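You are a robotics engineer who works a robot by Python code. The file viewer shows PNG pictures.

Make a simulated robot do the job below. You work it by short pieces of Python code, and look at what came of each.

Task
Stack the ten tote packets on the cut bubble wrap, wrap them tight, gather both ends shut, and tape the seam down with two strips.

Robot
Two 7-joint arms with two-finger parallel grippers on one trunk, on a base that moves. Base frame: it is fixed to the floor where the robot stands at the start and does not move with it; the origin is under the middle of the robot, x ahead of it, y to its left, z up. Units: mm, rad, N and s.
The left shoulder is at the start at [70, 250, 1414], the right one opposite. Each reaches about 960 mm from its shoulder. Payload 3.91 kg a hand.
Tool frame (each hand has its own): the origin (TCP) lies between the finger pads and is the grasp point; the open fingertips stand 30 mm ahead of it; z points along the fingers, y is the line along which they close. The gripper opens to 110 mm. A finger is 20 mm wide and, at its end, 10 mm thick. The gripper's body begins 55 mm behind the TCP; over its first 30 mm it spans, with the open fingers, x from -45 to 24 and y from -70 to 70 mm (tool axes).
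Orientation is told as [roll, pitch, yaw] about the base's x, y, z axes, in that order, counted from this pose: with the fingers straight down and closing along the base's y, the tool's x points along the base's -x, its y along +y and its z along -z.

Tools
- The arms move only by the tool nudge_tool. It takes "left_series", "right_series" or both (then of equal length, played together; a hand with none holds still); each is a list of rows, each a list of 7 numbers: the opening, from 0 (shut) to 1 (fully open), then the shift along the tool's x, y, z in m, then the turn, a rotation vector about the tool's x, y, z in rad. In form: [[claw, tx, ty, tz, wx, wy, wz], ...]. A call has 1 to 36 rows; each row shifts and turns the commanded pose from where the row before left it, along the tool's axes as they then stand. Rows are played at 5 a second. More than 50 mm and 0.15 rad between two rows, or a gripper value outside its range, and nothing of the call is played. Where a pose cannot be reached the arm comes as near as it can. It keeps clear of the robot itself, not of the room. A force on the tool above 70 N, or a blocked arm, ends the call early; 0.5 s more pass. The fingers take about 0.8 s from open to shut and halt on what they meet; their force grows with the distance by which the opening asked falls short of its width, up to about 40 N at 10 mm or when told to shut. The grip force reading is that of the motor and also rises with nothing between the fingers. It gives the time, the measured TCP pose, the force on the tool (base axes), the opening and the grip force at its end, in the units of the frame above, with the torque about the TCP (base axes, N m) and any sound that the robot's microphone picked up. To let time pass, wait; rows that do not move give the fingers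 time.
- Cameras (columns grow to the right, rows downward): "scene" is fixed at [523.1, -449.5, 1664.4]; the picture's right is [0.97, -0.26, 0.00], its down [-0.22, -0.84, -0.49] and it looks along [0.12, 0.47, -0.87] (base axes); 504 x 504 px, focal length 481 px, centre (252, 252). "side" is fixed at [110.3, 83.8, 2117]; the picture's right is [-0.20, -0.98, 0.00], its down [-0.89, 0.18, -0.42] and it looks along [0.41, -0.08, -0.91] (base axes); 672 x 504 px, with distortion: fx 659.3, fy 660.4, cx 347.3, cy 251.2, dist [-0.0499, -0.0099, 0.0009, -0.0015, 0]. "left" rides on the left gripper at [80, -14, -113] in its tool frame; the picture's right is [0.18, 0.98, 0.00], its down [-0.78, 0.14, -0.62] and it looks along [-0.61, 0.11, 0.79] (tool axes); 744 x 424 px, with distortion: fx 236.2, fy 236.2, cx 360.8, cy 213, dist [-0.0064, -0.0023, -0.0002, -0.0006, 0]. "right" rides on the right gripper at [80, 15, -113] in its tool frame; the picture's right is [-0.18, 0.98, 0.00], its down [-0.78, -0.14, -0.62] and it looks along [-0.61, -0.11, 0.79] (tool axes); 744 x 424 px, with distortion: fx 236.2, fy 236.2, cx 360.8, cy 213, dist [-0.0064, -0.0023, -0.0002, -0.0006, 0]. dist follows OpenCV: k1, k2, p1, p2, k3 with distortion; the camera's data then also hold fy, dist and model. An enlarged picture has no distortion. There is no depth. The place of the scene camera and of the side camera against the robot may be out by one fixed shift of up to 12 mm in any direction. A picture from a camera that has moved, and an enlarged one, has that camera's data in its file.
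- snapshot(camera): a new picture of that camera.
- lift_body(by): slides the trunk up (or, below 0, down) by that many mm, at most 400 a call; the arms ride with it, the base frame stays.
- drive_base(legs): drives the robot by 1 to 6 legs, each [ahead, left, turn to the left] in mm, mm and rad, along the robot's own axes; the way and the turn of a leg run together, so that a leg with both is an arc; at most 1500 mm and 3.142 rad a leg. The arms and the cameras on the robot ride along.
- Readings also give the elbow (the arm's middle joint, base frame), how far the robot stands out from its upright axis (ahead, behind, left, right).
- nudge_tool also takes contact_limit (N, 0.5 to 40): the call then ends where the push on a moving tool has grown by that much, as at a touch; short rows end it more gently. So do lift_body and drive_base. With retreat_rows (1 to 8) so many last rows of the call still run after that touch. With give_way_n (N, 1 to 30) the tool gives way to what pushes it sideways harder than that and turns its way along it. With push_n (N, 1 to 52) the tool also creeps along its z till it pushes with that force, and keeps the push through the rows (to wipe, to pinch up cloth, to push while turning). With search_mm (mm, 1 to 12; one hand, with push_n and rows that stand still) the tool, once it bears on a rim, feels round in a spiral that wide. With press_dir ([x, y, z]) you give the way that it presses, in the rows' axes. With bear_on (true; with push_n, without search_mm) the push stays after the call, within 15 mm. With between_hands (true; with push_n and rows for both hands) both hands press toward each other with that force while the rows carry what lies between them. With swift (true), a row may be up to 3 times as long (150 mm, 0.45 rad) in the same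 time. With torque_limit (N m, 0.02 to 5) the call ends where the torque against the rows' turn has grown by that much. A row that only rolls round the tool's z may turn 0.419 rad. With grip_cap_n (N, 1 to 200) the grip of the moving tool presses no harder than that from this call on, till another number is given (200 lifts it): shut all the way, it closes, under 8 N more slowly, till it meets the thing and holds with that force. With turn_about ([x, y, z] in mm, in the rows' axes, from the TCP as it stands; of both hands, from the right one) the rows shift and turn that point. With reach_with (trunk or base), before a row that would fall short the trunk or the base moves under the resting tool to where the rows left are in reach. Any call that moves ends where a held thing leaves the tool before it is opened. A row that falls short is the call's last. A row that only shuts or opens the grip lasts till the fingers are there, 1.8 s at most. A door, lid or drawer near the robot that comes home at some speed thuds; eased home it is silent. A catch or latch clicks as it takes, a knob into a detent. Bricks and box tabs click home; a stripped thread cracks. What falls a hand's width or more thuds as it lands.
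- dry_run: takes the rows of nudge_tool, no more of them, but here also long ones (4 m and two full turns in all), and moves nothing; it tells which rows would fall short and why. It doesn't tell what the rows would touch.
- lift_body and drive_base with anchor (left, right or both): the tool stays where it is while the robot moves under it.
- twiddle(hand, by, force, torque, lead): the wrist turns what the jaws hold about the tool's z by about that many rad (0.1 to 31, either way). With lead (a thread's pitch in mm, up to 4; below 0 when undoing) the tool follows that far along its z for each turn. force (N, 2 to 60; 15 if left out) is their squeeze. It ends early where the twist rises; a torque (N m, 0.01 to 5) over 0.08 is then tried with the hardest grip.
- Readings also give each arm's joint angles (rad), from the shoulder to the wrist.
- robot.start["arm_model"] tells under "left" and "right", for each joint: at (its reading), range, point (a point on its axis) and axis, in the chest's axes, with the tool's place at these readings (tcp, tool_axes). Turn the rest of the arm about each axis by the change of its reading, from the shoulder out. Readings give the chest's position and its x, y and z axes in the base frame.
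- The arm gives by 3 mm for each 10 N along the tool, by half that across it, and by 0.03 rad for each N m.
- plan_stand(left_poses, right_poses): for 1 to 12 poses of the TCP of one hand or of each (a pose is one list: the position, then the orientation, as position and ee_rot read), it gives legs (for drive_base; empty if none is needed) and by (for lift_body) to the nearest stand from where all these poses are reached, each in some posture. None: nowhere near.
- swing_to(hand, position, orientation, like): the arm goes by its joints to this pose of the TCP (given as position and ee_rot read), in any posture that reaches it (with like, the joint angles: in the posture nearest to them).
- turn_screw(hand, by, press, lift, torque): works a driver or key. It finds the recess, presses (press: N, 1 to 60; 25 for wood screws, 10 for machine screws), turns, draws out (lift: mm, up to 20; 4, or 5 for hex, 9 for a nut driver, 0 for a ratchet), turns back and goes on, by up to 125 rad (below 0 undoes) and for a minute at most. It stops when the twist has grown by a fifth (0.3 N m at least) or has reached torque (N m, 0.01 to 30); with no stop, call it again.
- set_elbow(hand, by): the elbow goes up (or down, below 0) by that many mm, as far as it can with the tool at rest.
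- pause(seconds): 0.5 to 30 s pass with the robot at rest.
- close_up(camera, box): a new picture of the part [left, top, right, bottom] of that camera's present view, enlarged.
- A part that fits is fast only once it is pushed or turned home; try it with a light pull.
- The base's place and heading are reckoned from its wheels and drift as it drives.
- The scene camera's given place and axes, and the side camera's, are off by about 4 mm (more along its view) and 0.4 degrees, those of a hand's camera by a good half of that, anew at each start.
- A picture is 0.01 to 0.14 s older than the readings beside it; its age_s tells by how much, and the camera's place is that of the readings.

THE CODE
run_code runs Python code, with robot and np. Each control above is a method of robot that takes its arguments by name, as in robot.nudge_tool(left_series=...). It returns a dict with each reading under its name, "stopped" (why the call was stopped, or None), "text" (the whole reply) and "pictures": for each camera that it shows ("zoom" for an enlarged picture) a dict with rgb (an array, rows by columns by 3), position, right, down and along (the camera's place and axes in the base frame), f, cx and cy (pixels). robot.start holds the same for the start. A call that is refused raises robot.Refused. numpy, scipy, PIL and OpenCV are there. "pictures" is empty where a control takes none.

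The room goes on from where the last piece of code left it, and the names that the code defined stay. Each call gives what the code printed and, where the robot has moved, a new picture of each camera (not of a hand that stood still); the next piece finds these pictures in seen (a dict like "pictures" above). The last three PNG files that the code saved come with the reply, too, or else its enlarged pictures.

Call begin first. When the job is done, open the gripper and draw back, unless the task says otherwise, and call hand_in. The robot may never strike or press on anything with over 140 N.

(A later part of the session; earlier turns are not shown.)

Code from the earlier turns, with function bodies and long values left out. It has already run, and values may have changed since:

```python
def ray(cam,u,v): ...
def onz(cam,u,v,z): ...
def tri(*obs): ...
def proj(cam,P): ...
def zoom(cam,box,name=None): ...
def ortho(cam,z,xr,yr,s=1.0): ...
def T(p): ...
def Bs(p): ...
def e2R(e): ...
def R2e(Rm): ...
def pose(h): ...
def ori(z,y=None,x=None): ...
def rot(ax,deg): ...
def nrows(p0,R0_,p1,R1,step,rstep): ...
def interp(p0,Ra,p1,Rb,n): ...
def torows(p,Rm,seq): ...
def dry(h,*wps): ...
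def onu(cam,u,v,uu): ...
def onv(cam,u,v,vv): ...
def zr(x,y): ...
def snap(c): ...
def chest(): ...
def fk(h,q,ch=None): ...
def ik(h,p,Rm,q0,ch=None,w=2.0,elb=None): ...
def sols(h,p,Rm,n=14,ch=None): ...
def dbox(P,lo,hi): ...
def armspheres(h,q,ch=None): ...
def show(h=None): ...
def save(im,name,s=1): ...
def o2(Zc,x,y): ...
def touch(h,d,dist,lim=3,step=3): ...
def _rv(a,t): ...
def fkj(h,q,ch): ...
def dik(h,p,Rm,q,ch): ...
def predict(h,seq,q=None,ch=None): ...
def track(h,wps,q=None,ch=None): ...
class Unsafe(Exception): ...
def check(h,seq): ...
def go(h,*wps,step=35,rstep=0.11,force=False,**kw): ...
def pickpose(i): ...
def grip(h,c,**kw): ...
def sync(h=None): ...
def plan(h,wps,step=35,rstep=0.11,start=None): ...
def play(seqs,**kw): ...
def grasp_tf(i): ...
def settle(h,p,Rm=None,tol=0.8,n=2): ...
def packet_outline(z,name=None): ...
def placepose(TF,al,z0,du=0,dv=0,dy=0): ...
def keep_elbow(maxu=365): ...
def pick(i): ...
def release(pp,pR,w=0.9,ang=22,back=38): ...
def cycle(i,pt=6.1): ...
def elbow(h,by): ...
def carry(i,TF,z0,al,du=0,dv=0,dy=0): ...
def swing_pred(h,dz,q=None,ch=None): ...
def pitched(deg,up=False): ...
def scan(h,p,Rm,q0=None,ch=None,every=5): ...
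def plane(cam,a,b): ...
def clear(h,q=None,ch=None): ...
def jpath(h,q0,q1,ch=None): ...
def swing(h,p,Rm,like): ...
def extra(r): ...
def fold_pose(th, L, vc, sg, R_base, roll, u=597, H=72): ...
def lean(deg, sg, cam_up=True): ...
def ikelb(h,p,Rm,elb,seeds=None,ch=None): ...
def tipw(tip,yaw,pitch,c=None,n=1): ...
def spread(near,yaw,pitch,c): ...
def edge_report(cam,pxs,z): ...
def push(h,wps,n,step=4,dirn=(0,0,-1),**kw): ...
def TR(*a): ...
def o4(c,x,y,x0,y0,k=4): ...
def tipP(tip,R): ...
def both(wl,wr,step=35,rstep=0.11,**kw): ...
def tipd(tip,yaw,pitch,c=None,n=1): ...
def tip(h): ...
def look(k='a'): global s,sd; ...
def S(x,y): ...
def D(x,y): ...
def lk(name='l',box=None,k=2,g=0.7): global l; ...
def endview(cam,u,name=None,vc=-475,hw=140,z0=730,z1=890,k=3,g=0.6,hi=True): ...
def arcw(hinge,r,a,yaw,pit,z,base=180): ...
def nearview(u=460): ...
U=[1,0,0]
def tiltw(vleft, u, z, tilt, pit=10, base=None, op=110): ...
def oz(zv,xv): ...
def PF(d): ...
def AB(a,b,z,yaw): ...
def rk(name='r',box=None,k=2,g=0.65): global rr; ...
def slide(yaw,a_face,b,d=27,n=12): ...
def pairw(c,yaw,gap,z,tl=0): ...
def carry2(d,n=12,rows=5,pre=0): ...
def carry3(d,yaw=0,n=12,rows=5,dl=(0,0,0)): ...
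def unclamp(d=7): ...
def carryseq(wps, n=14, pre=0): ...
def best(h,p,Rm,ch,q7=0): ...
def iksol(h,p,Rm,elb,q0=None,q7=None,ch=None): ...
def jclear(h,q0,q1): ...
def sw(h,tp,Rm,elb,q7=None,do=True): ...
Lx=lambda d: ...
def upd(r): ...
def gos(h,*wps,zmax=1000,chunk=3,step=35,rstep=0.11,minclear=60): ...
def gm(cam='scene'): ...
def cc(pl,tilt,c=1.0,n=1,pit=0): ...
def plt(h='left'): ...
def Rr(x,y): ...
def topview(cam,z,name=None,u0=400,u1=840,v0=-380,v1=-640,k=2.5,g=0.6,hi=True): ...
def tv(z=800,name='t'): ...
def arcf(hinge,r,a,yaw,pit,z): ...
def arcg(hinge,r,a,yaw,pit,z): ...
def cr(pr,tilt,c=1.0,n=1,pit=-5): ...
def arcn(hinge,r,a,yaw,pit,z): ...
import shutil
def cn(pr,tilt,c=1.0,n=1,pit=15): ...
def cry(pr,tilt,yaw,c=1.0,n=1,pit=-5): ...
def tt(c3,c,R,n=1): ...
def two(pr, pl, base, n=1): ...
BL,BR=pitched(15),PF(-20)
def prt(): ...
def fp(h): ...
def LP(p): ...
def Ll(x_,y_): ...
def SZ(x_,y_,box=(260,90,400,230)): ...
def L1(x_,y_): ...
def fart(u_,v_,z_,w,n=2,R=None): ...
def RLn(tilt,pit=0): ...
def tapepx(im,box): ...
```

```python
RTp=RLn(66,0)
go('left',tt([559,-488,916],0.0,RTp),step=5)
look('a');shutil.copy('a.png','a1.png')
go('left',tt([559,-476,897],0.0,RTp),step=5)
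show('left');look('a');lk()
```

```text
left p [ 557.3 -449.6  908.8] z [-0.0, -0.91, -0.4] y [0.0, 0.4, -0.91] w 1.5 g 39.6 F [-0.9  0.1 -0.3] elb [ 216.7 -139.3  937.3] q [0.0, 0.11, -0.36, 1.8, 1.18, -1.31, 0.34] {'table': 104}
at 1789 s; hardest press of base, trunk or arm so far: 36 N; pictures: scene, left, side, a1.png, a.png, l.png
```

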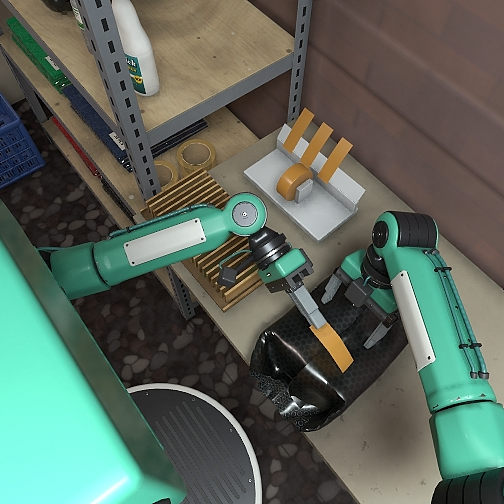

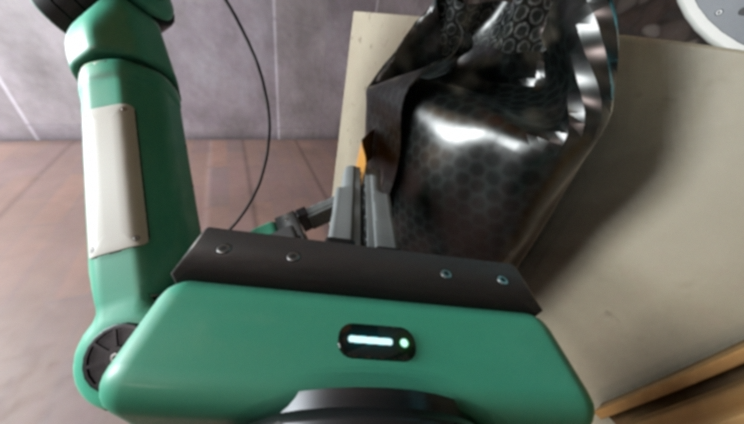

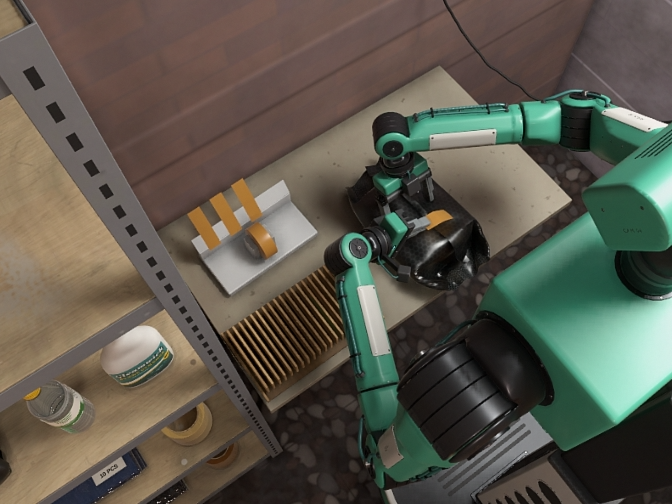

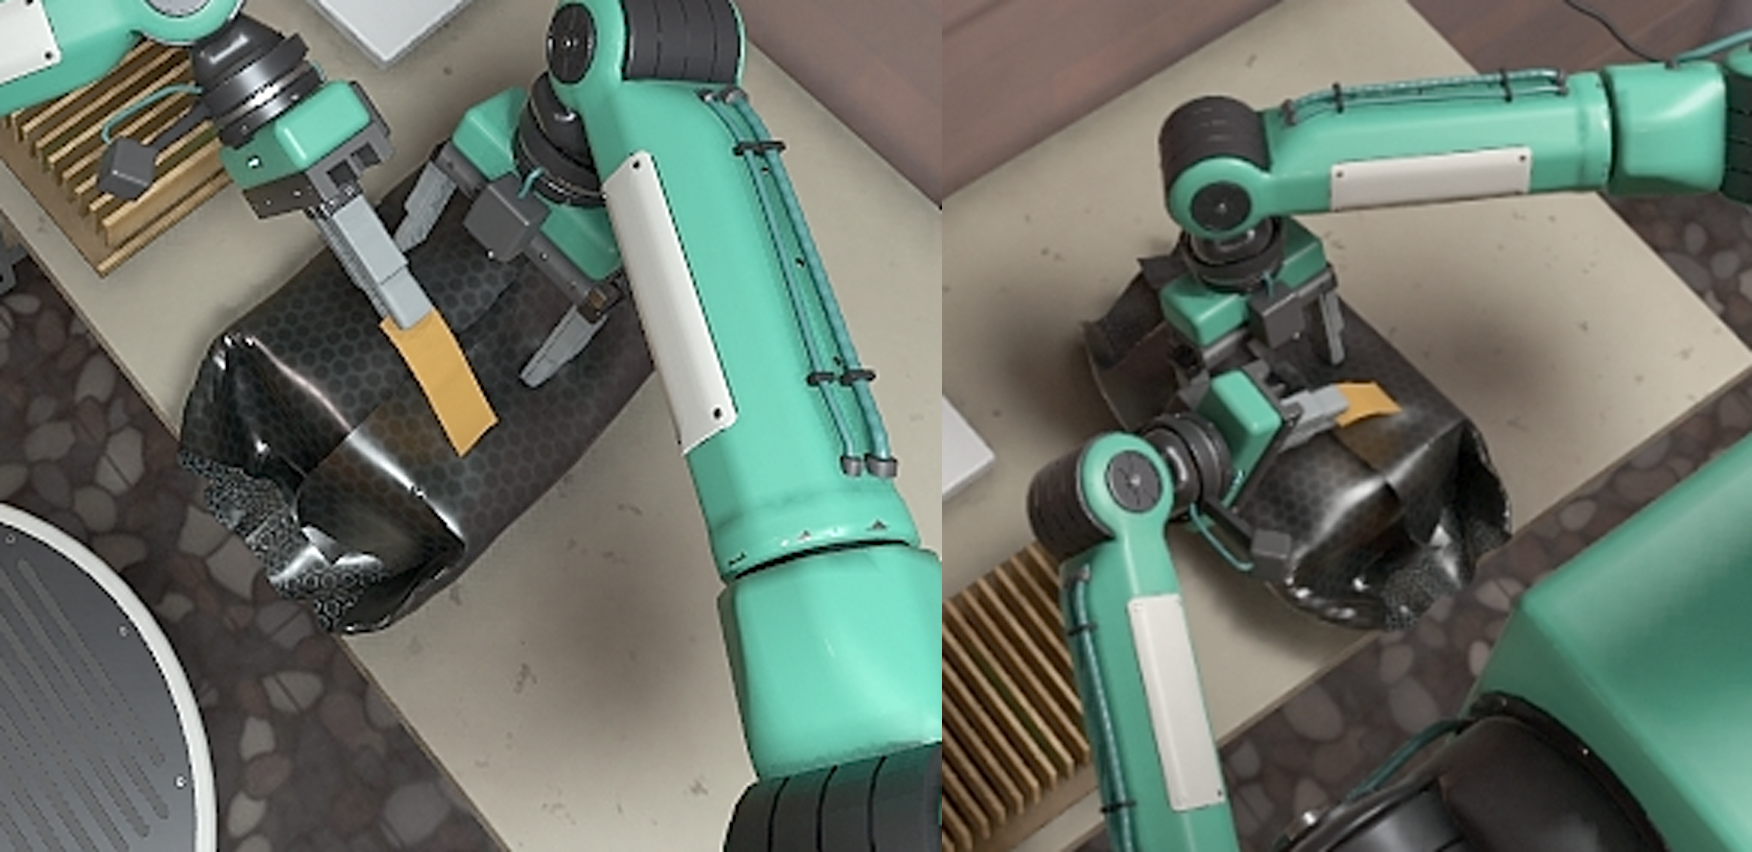

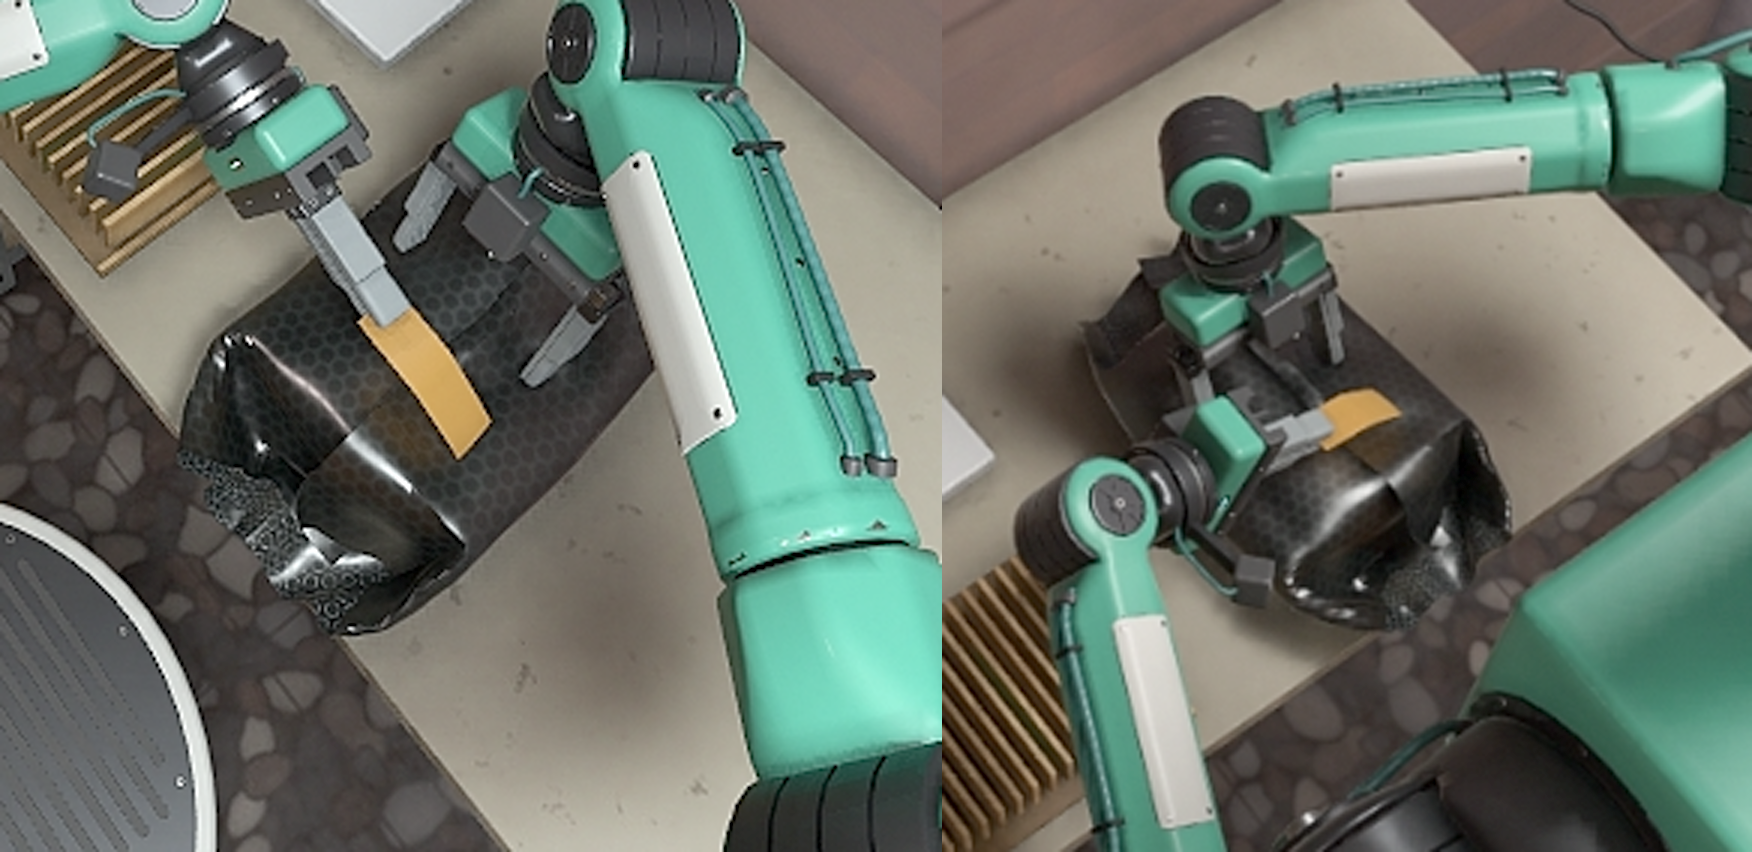

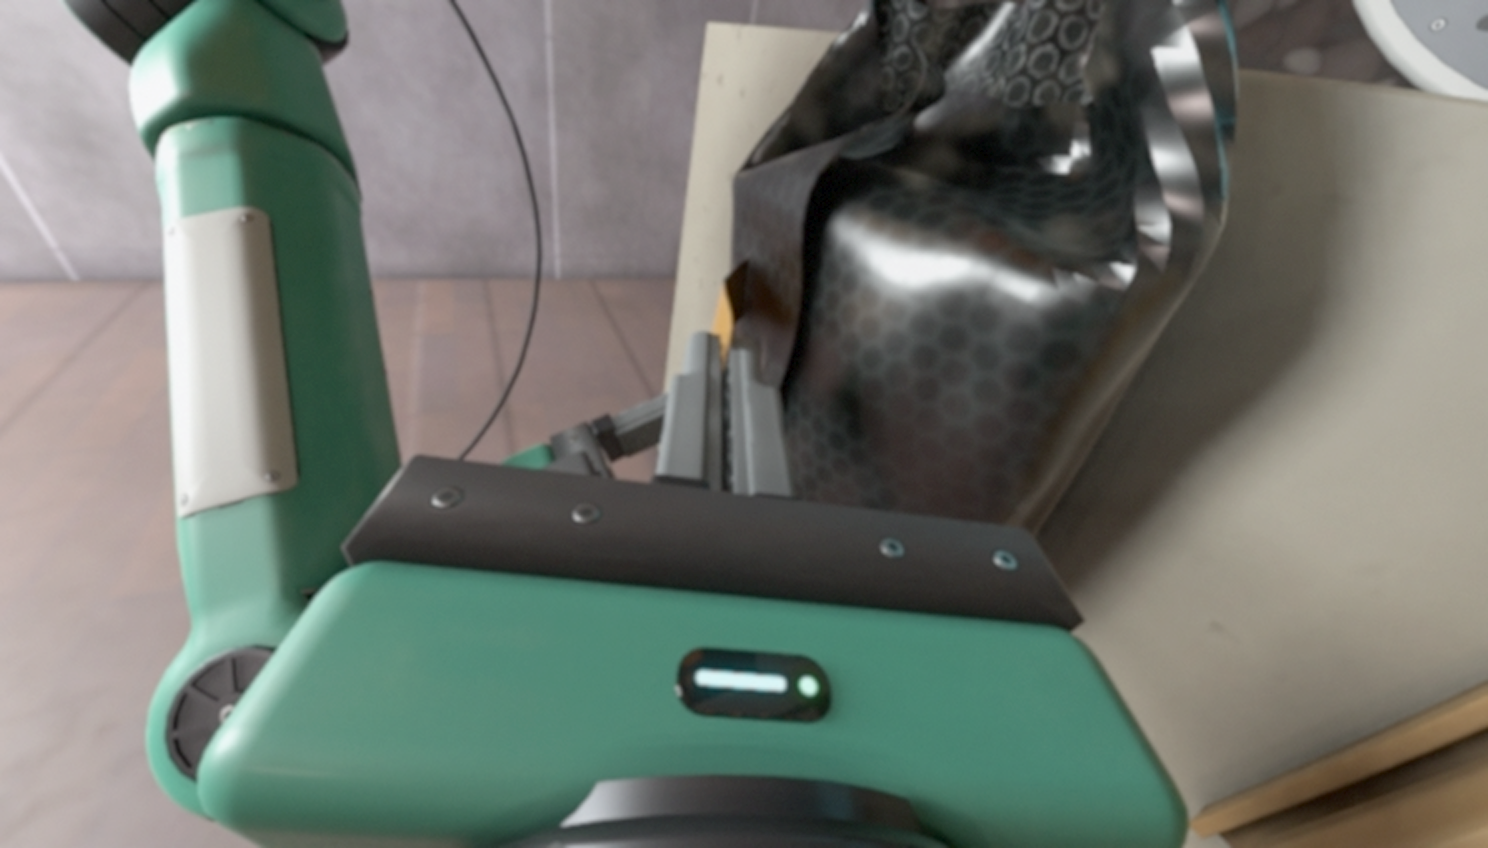

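```python
go('left',tt([559,-468,878],0.0,RLn(50,0)),step=4,rstep=0.05)
show('left');show('right');look('a');lk();tv(850)
```

```text
left p [ 558.6 -443.7  897.1] z [-0.0, -0.76, -0.64] y [-0.0, 0.64, -0.76] w 1.5 g 40.0 F [0.4 0.7 0. ] elb [ 237.8 -129.9  938. ] q [0.06, 0.15, -0.46, 1.85, 0.92, -1.39, 0.54] {'table': 118}
right p [ 630.3 -487.5  866.5] z [-0.34, -0.05, -0.94] y [0.0, -1.0, 0.05] w 98.2 g 0.7 F [-0.2  1.1  0.1] elb [ 485.5 -781.7 1085.4] q [0.85, 0.31, -1.27, 1.42, 1.17, -1.73, -2.1] {}
at 1791 s; hardest press of base, trunk or arm so far: 36 N; pictures: scene, left, side, a.png, l.png, t.png
```

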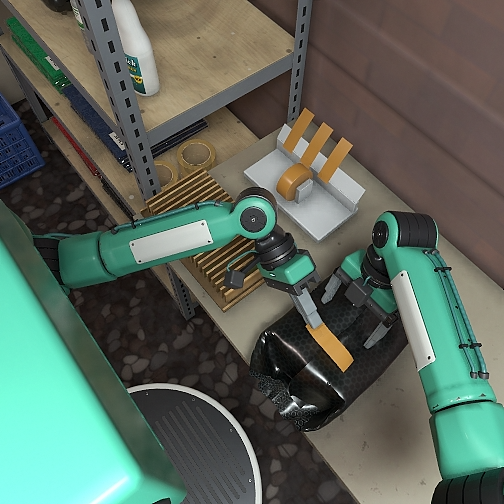

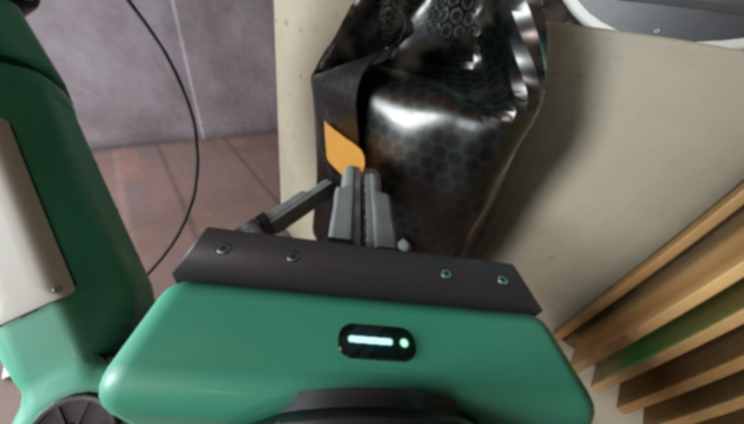

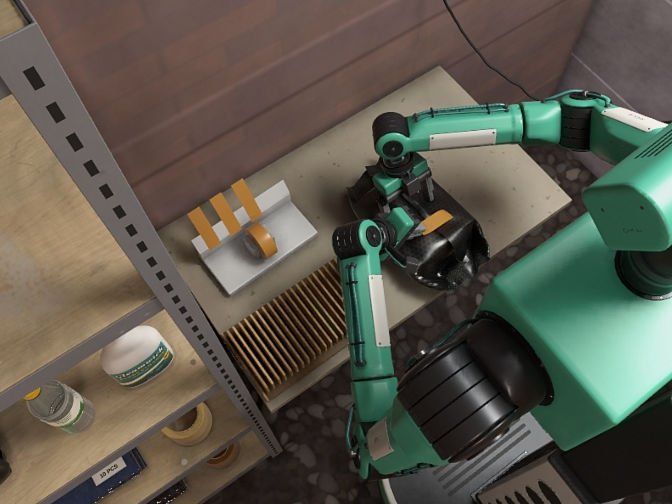

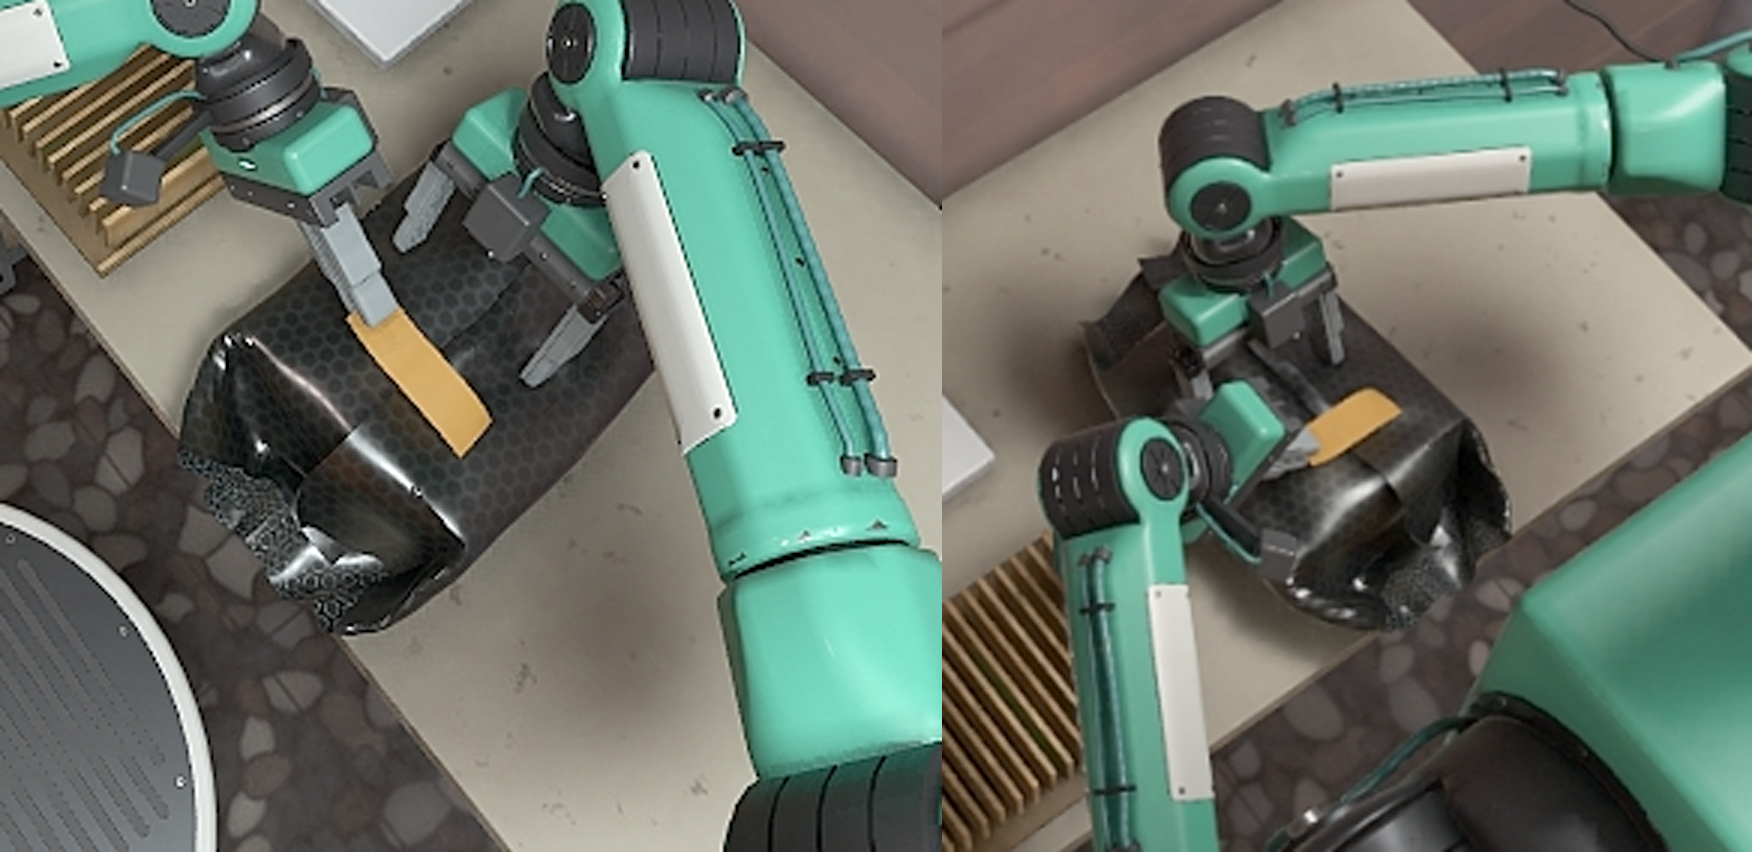

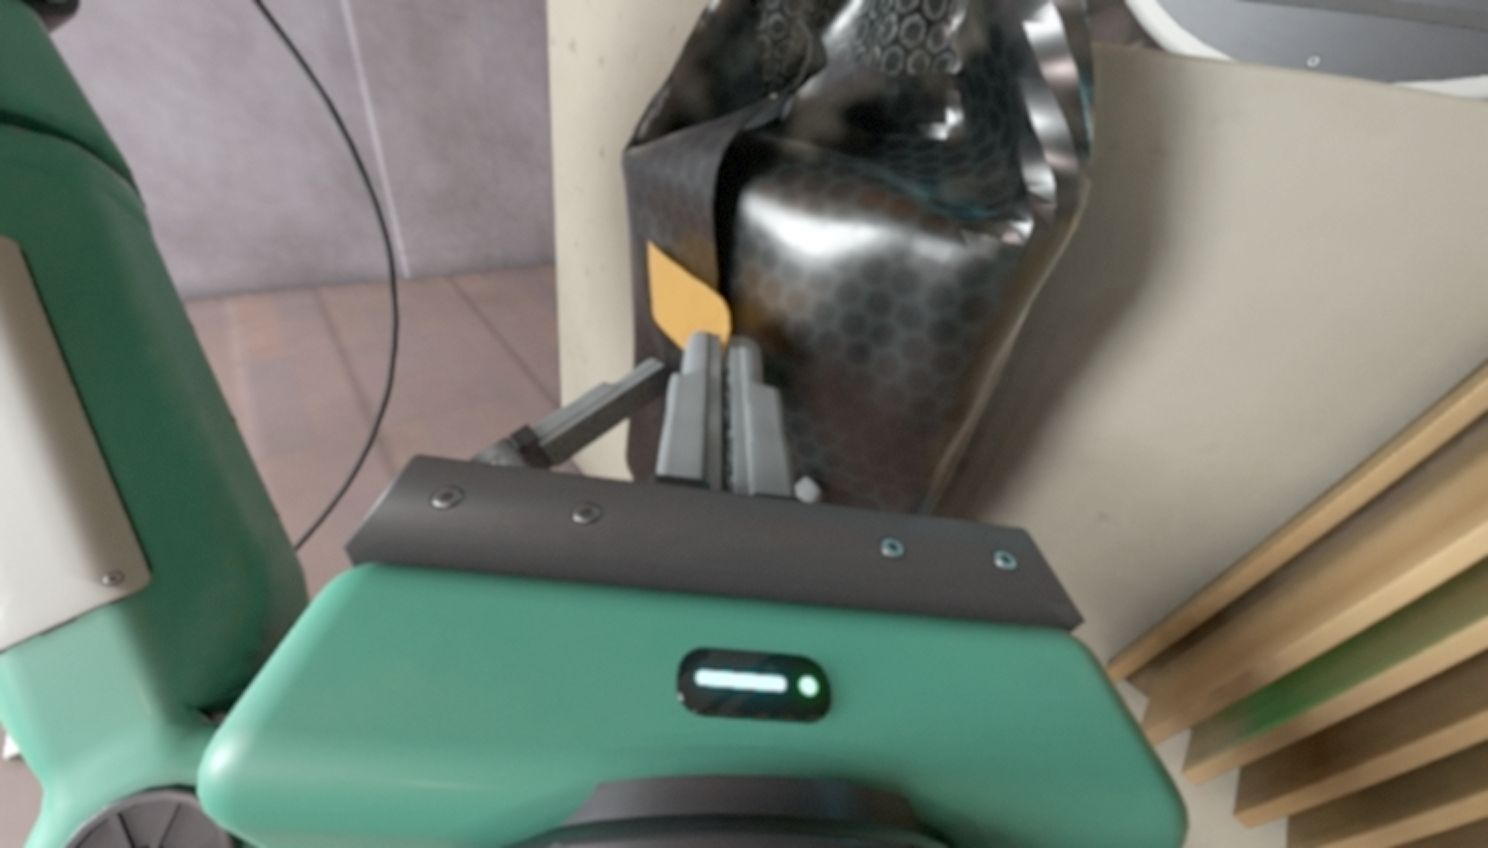

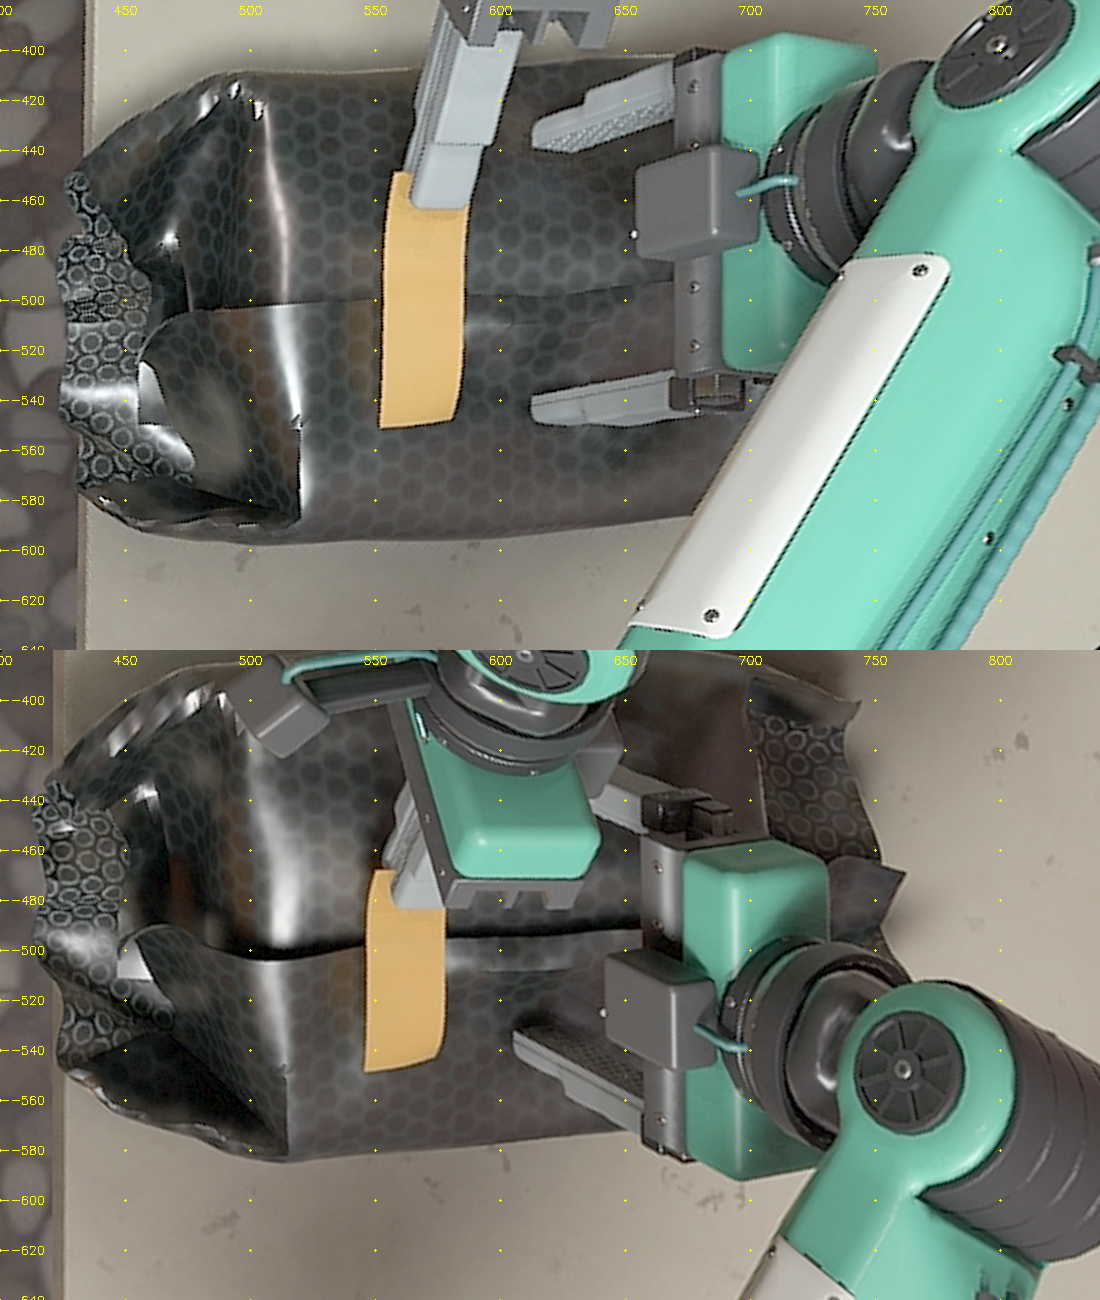

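```python
def RRn(tilt,pit): return rot(U,tilt)@PF(pit)
go('right',two([620,-539,844],[620,-445,853],BR,2))
go('right',tt([618,-533,850],0.03,RRn(10,-16),4),step=10)
go('right',tt([610,-535,868],0.0,RRn(12,-12)),tt([570,-538,868],0.0,RRn(12,-8)),step=12)
show('right');look('a');lk()
```

```text
Traceback (most recent call last):
  File "code347", line 4, in <module>
    go('right',tt([610,-535,868],0.0,RRn(12,-12)),tt([570,-538,868],0.0,RRn(12,-8)),step=12)
    ~~^^^^^^^^^^^^^^^^^^^^^^^^^^^^^^^^^^^^^^^^^^^^^^^^^^^^^^^^^^^^^^^^^^^^^^^^^^^^^^^^^^^^^^
  File "code31", line 47, in go
    if not force: check(h,s)
                  ~~~~~^^^^^
  File "code31", line 44, in check
    if bad or em>4: raise Unsafe(f'{h} {bad} err {em:.1f} q {np.round(q,2).tolist()}')
                    ^^^^^^^^^^^^^^^^^^^^^^^^^^^^^^^^^^^^^^^^^^^^^^^^^^^^^^^^^^^^^^^^^^
Unsafe: right {'cable': 0} err 0.3 q [0.69, 0.63, -1.16, 1.88, 1.1, -1.49, -2.08]
at 1794 s; hardest press of base, trunk or arm so far: 36 N; pictures: scene, right, side
```

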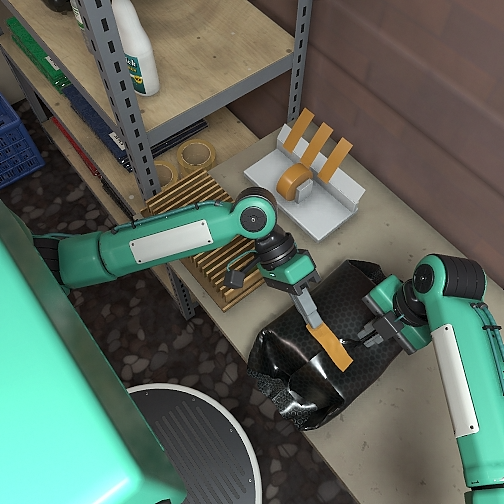

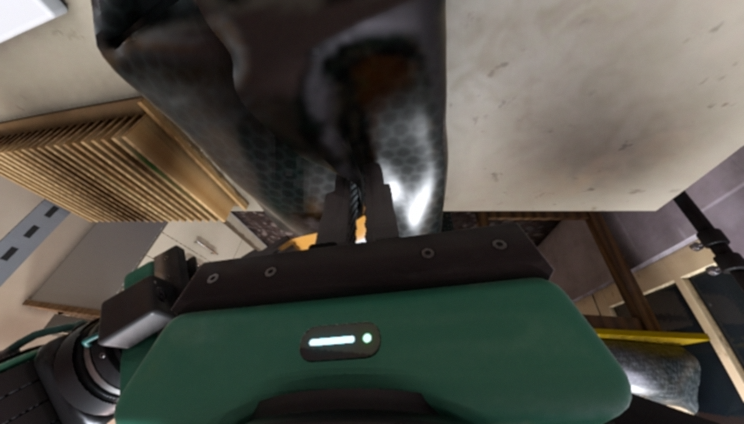

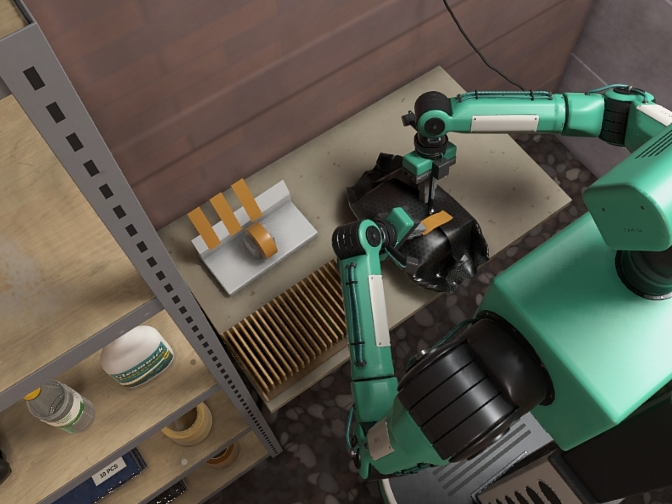

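```python
show('right');elbow('right',-55);show('right')
gos('right',tt([610,-535,868],0.0,RRn(10,-12)),tt([570,-538,868],0.0,RRn(10,-8)),step=12,zmax=1010)
show('right');look('a');lk()
```

```text
right p [ 628.7 -537.3  879.2] z [-0.28, 0.17, -0.95] y [0.0, -0.98, -0.17] w 15.9 g 0.1 F [-0.7  0.4  0.3] elb [ 445.6 -859.7 1085.3] q [0.77, 0.52, -1.16, 1.6, 1.22, -1.57, -2.23] {'cable': 45}
right p [ 628.7 -536.9  878.9] z [-0.28, 0.17, -0.95] y [0.0, -0.98, -0.17] w 5.8 g 8.5 F [-0.8  0.2  0.2] elb [ 411.  -824.5 1034.2] q [0.59, 0.41, -0.88, 1.6, 1.03, -1.75, -2.32] {'cable': 60}
right p [ 573.9 -544.1  895.3] z [-0.14, 0.18, -0.97] y [0.0, -0.98, -0.18] w 4.5 g 40.3 F [0.7 0.5 0.1] elb [ 357.9 -850.2 1013.4] q [0.43, 0.48, -0.81, 1.88, 0.88, -1.75, -2.23] {'lamp': 98, 'cable': 49}
at 1799 s; hardest press of base, trunk or arm so far: 36 N; pictures: scene, right, side, a.png, l.png
```

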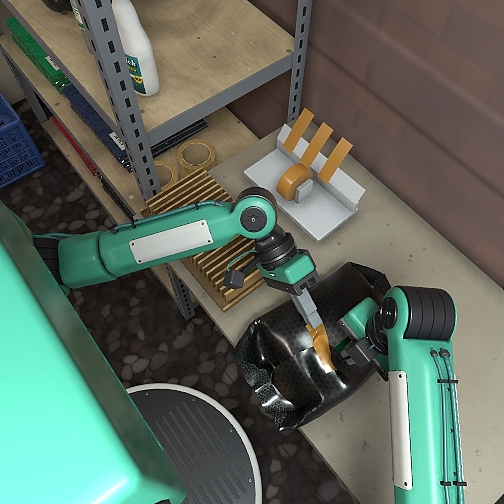

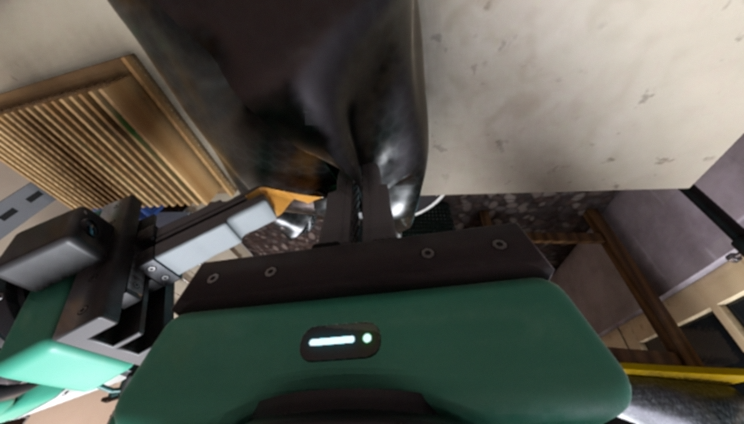

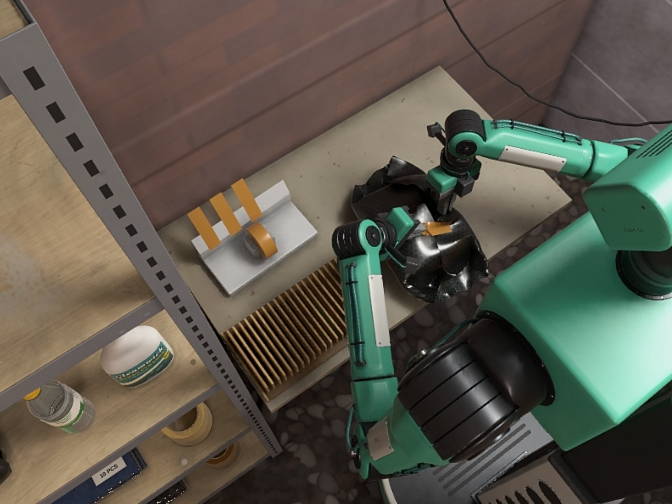

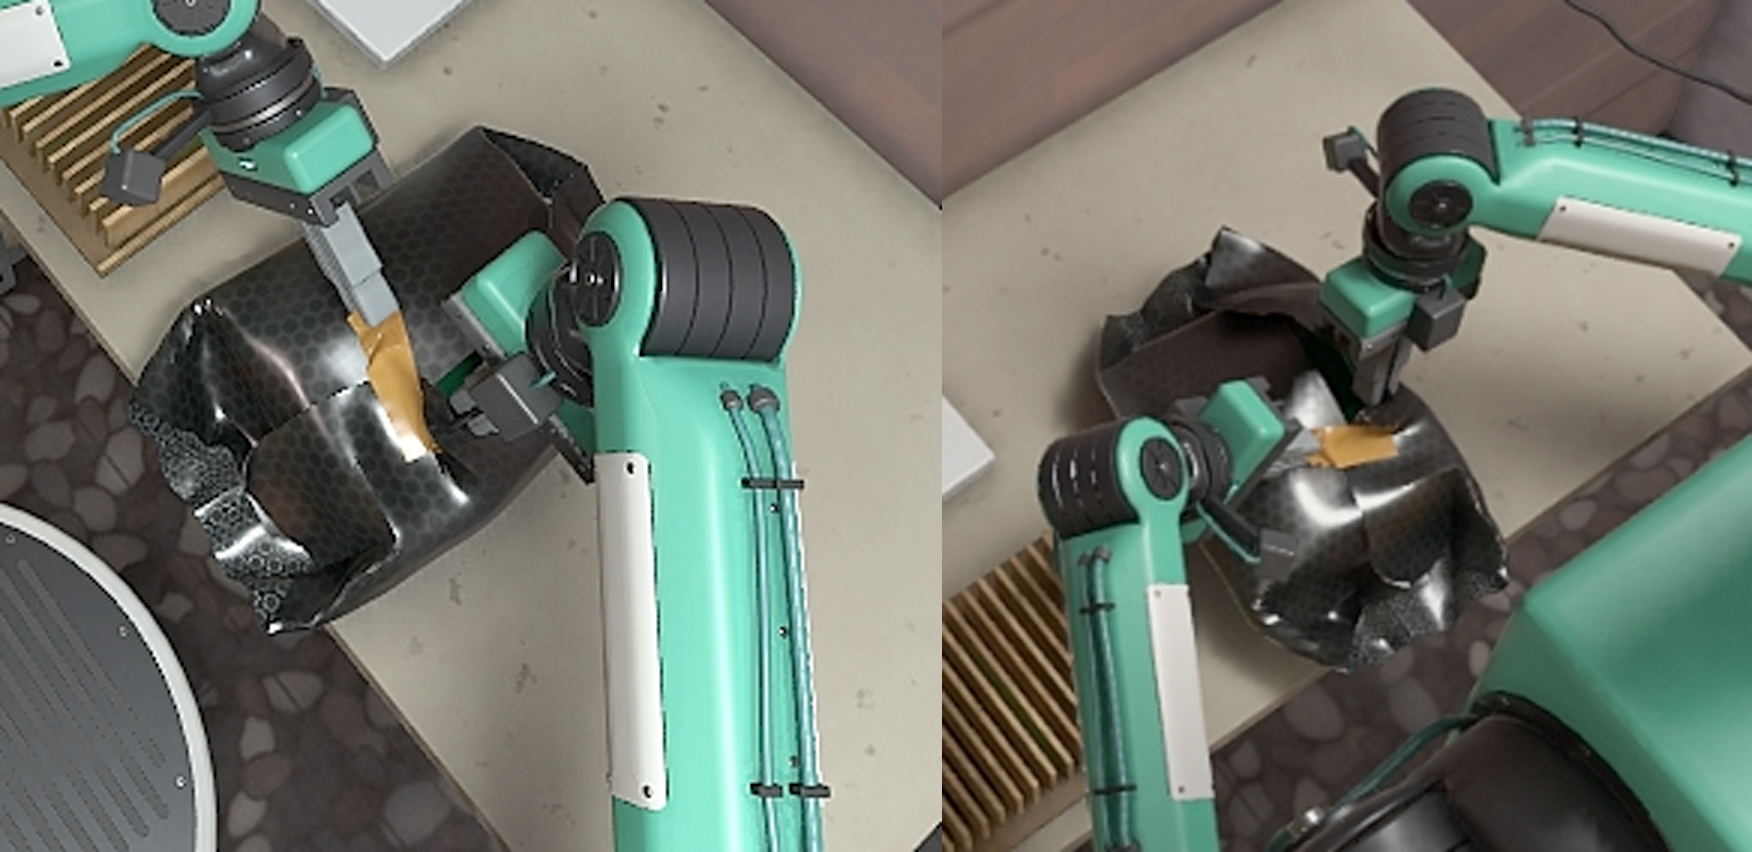

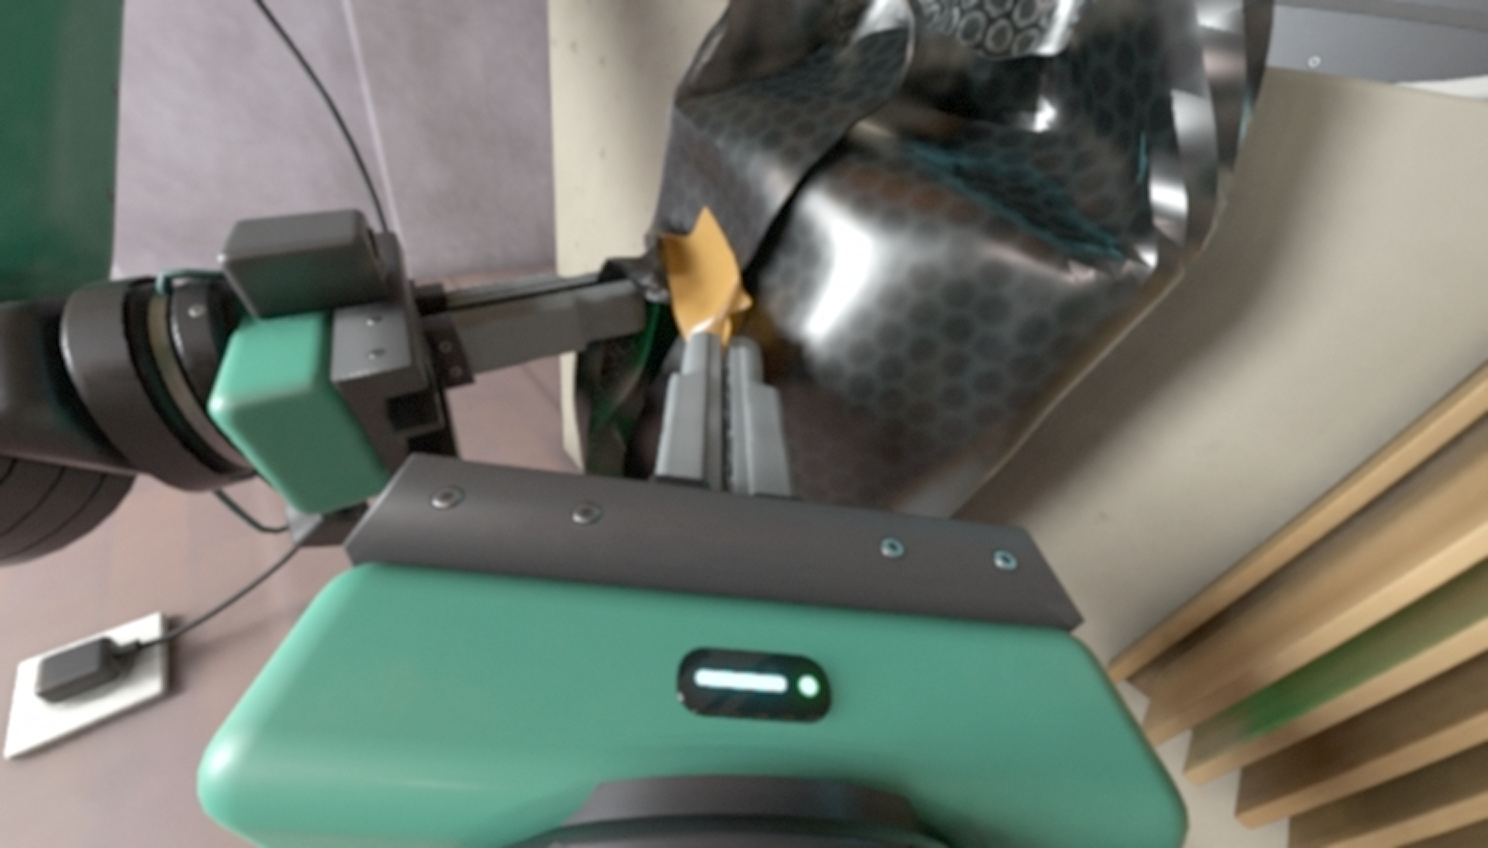

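```python
gos('right',tt([610,-535,866],0.0,RRn(10,-12)),tt([622,-533,856],0.0,RRn(10,-14)),step=10,zmax=1030)
show('right');show('left');look('a');lk();rk()
```

```text
right p [ 629.1 -537.5  884.9] z [-0.24, 0.17, -0.96] y [-0.0, -0.99, -0.17] w 4.5 g 39.9 F [-1.8 -0.8 -0.3] elb [ 399.2 -816.9 1022.9] q [0.55, 0.39, -0.82, 1.62, 0.96, -1.78, -2.33] {'cable': 69}
left p [ 560.7 -443.2  895.9] z [0.0, -0.77, -0.64] y [-0.0, 0.64, -0.77] w 1.5 g 39.6 F [0.6 0.5 0.1] elb [ 237.2 -128.1  939. ] q [0.06, 0.15, -0.45, 1.85, 0.92, -1.39, 0.53] {'table': 118}
at 1802 s; hardest press of base, trunk or arm so far: 36 N; pictures: scene, right, side, a.png, l.png, r.png
```

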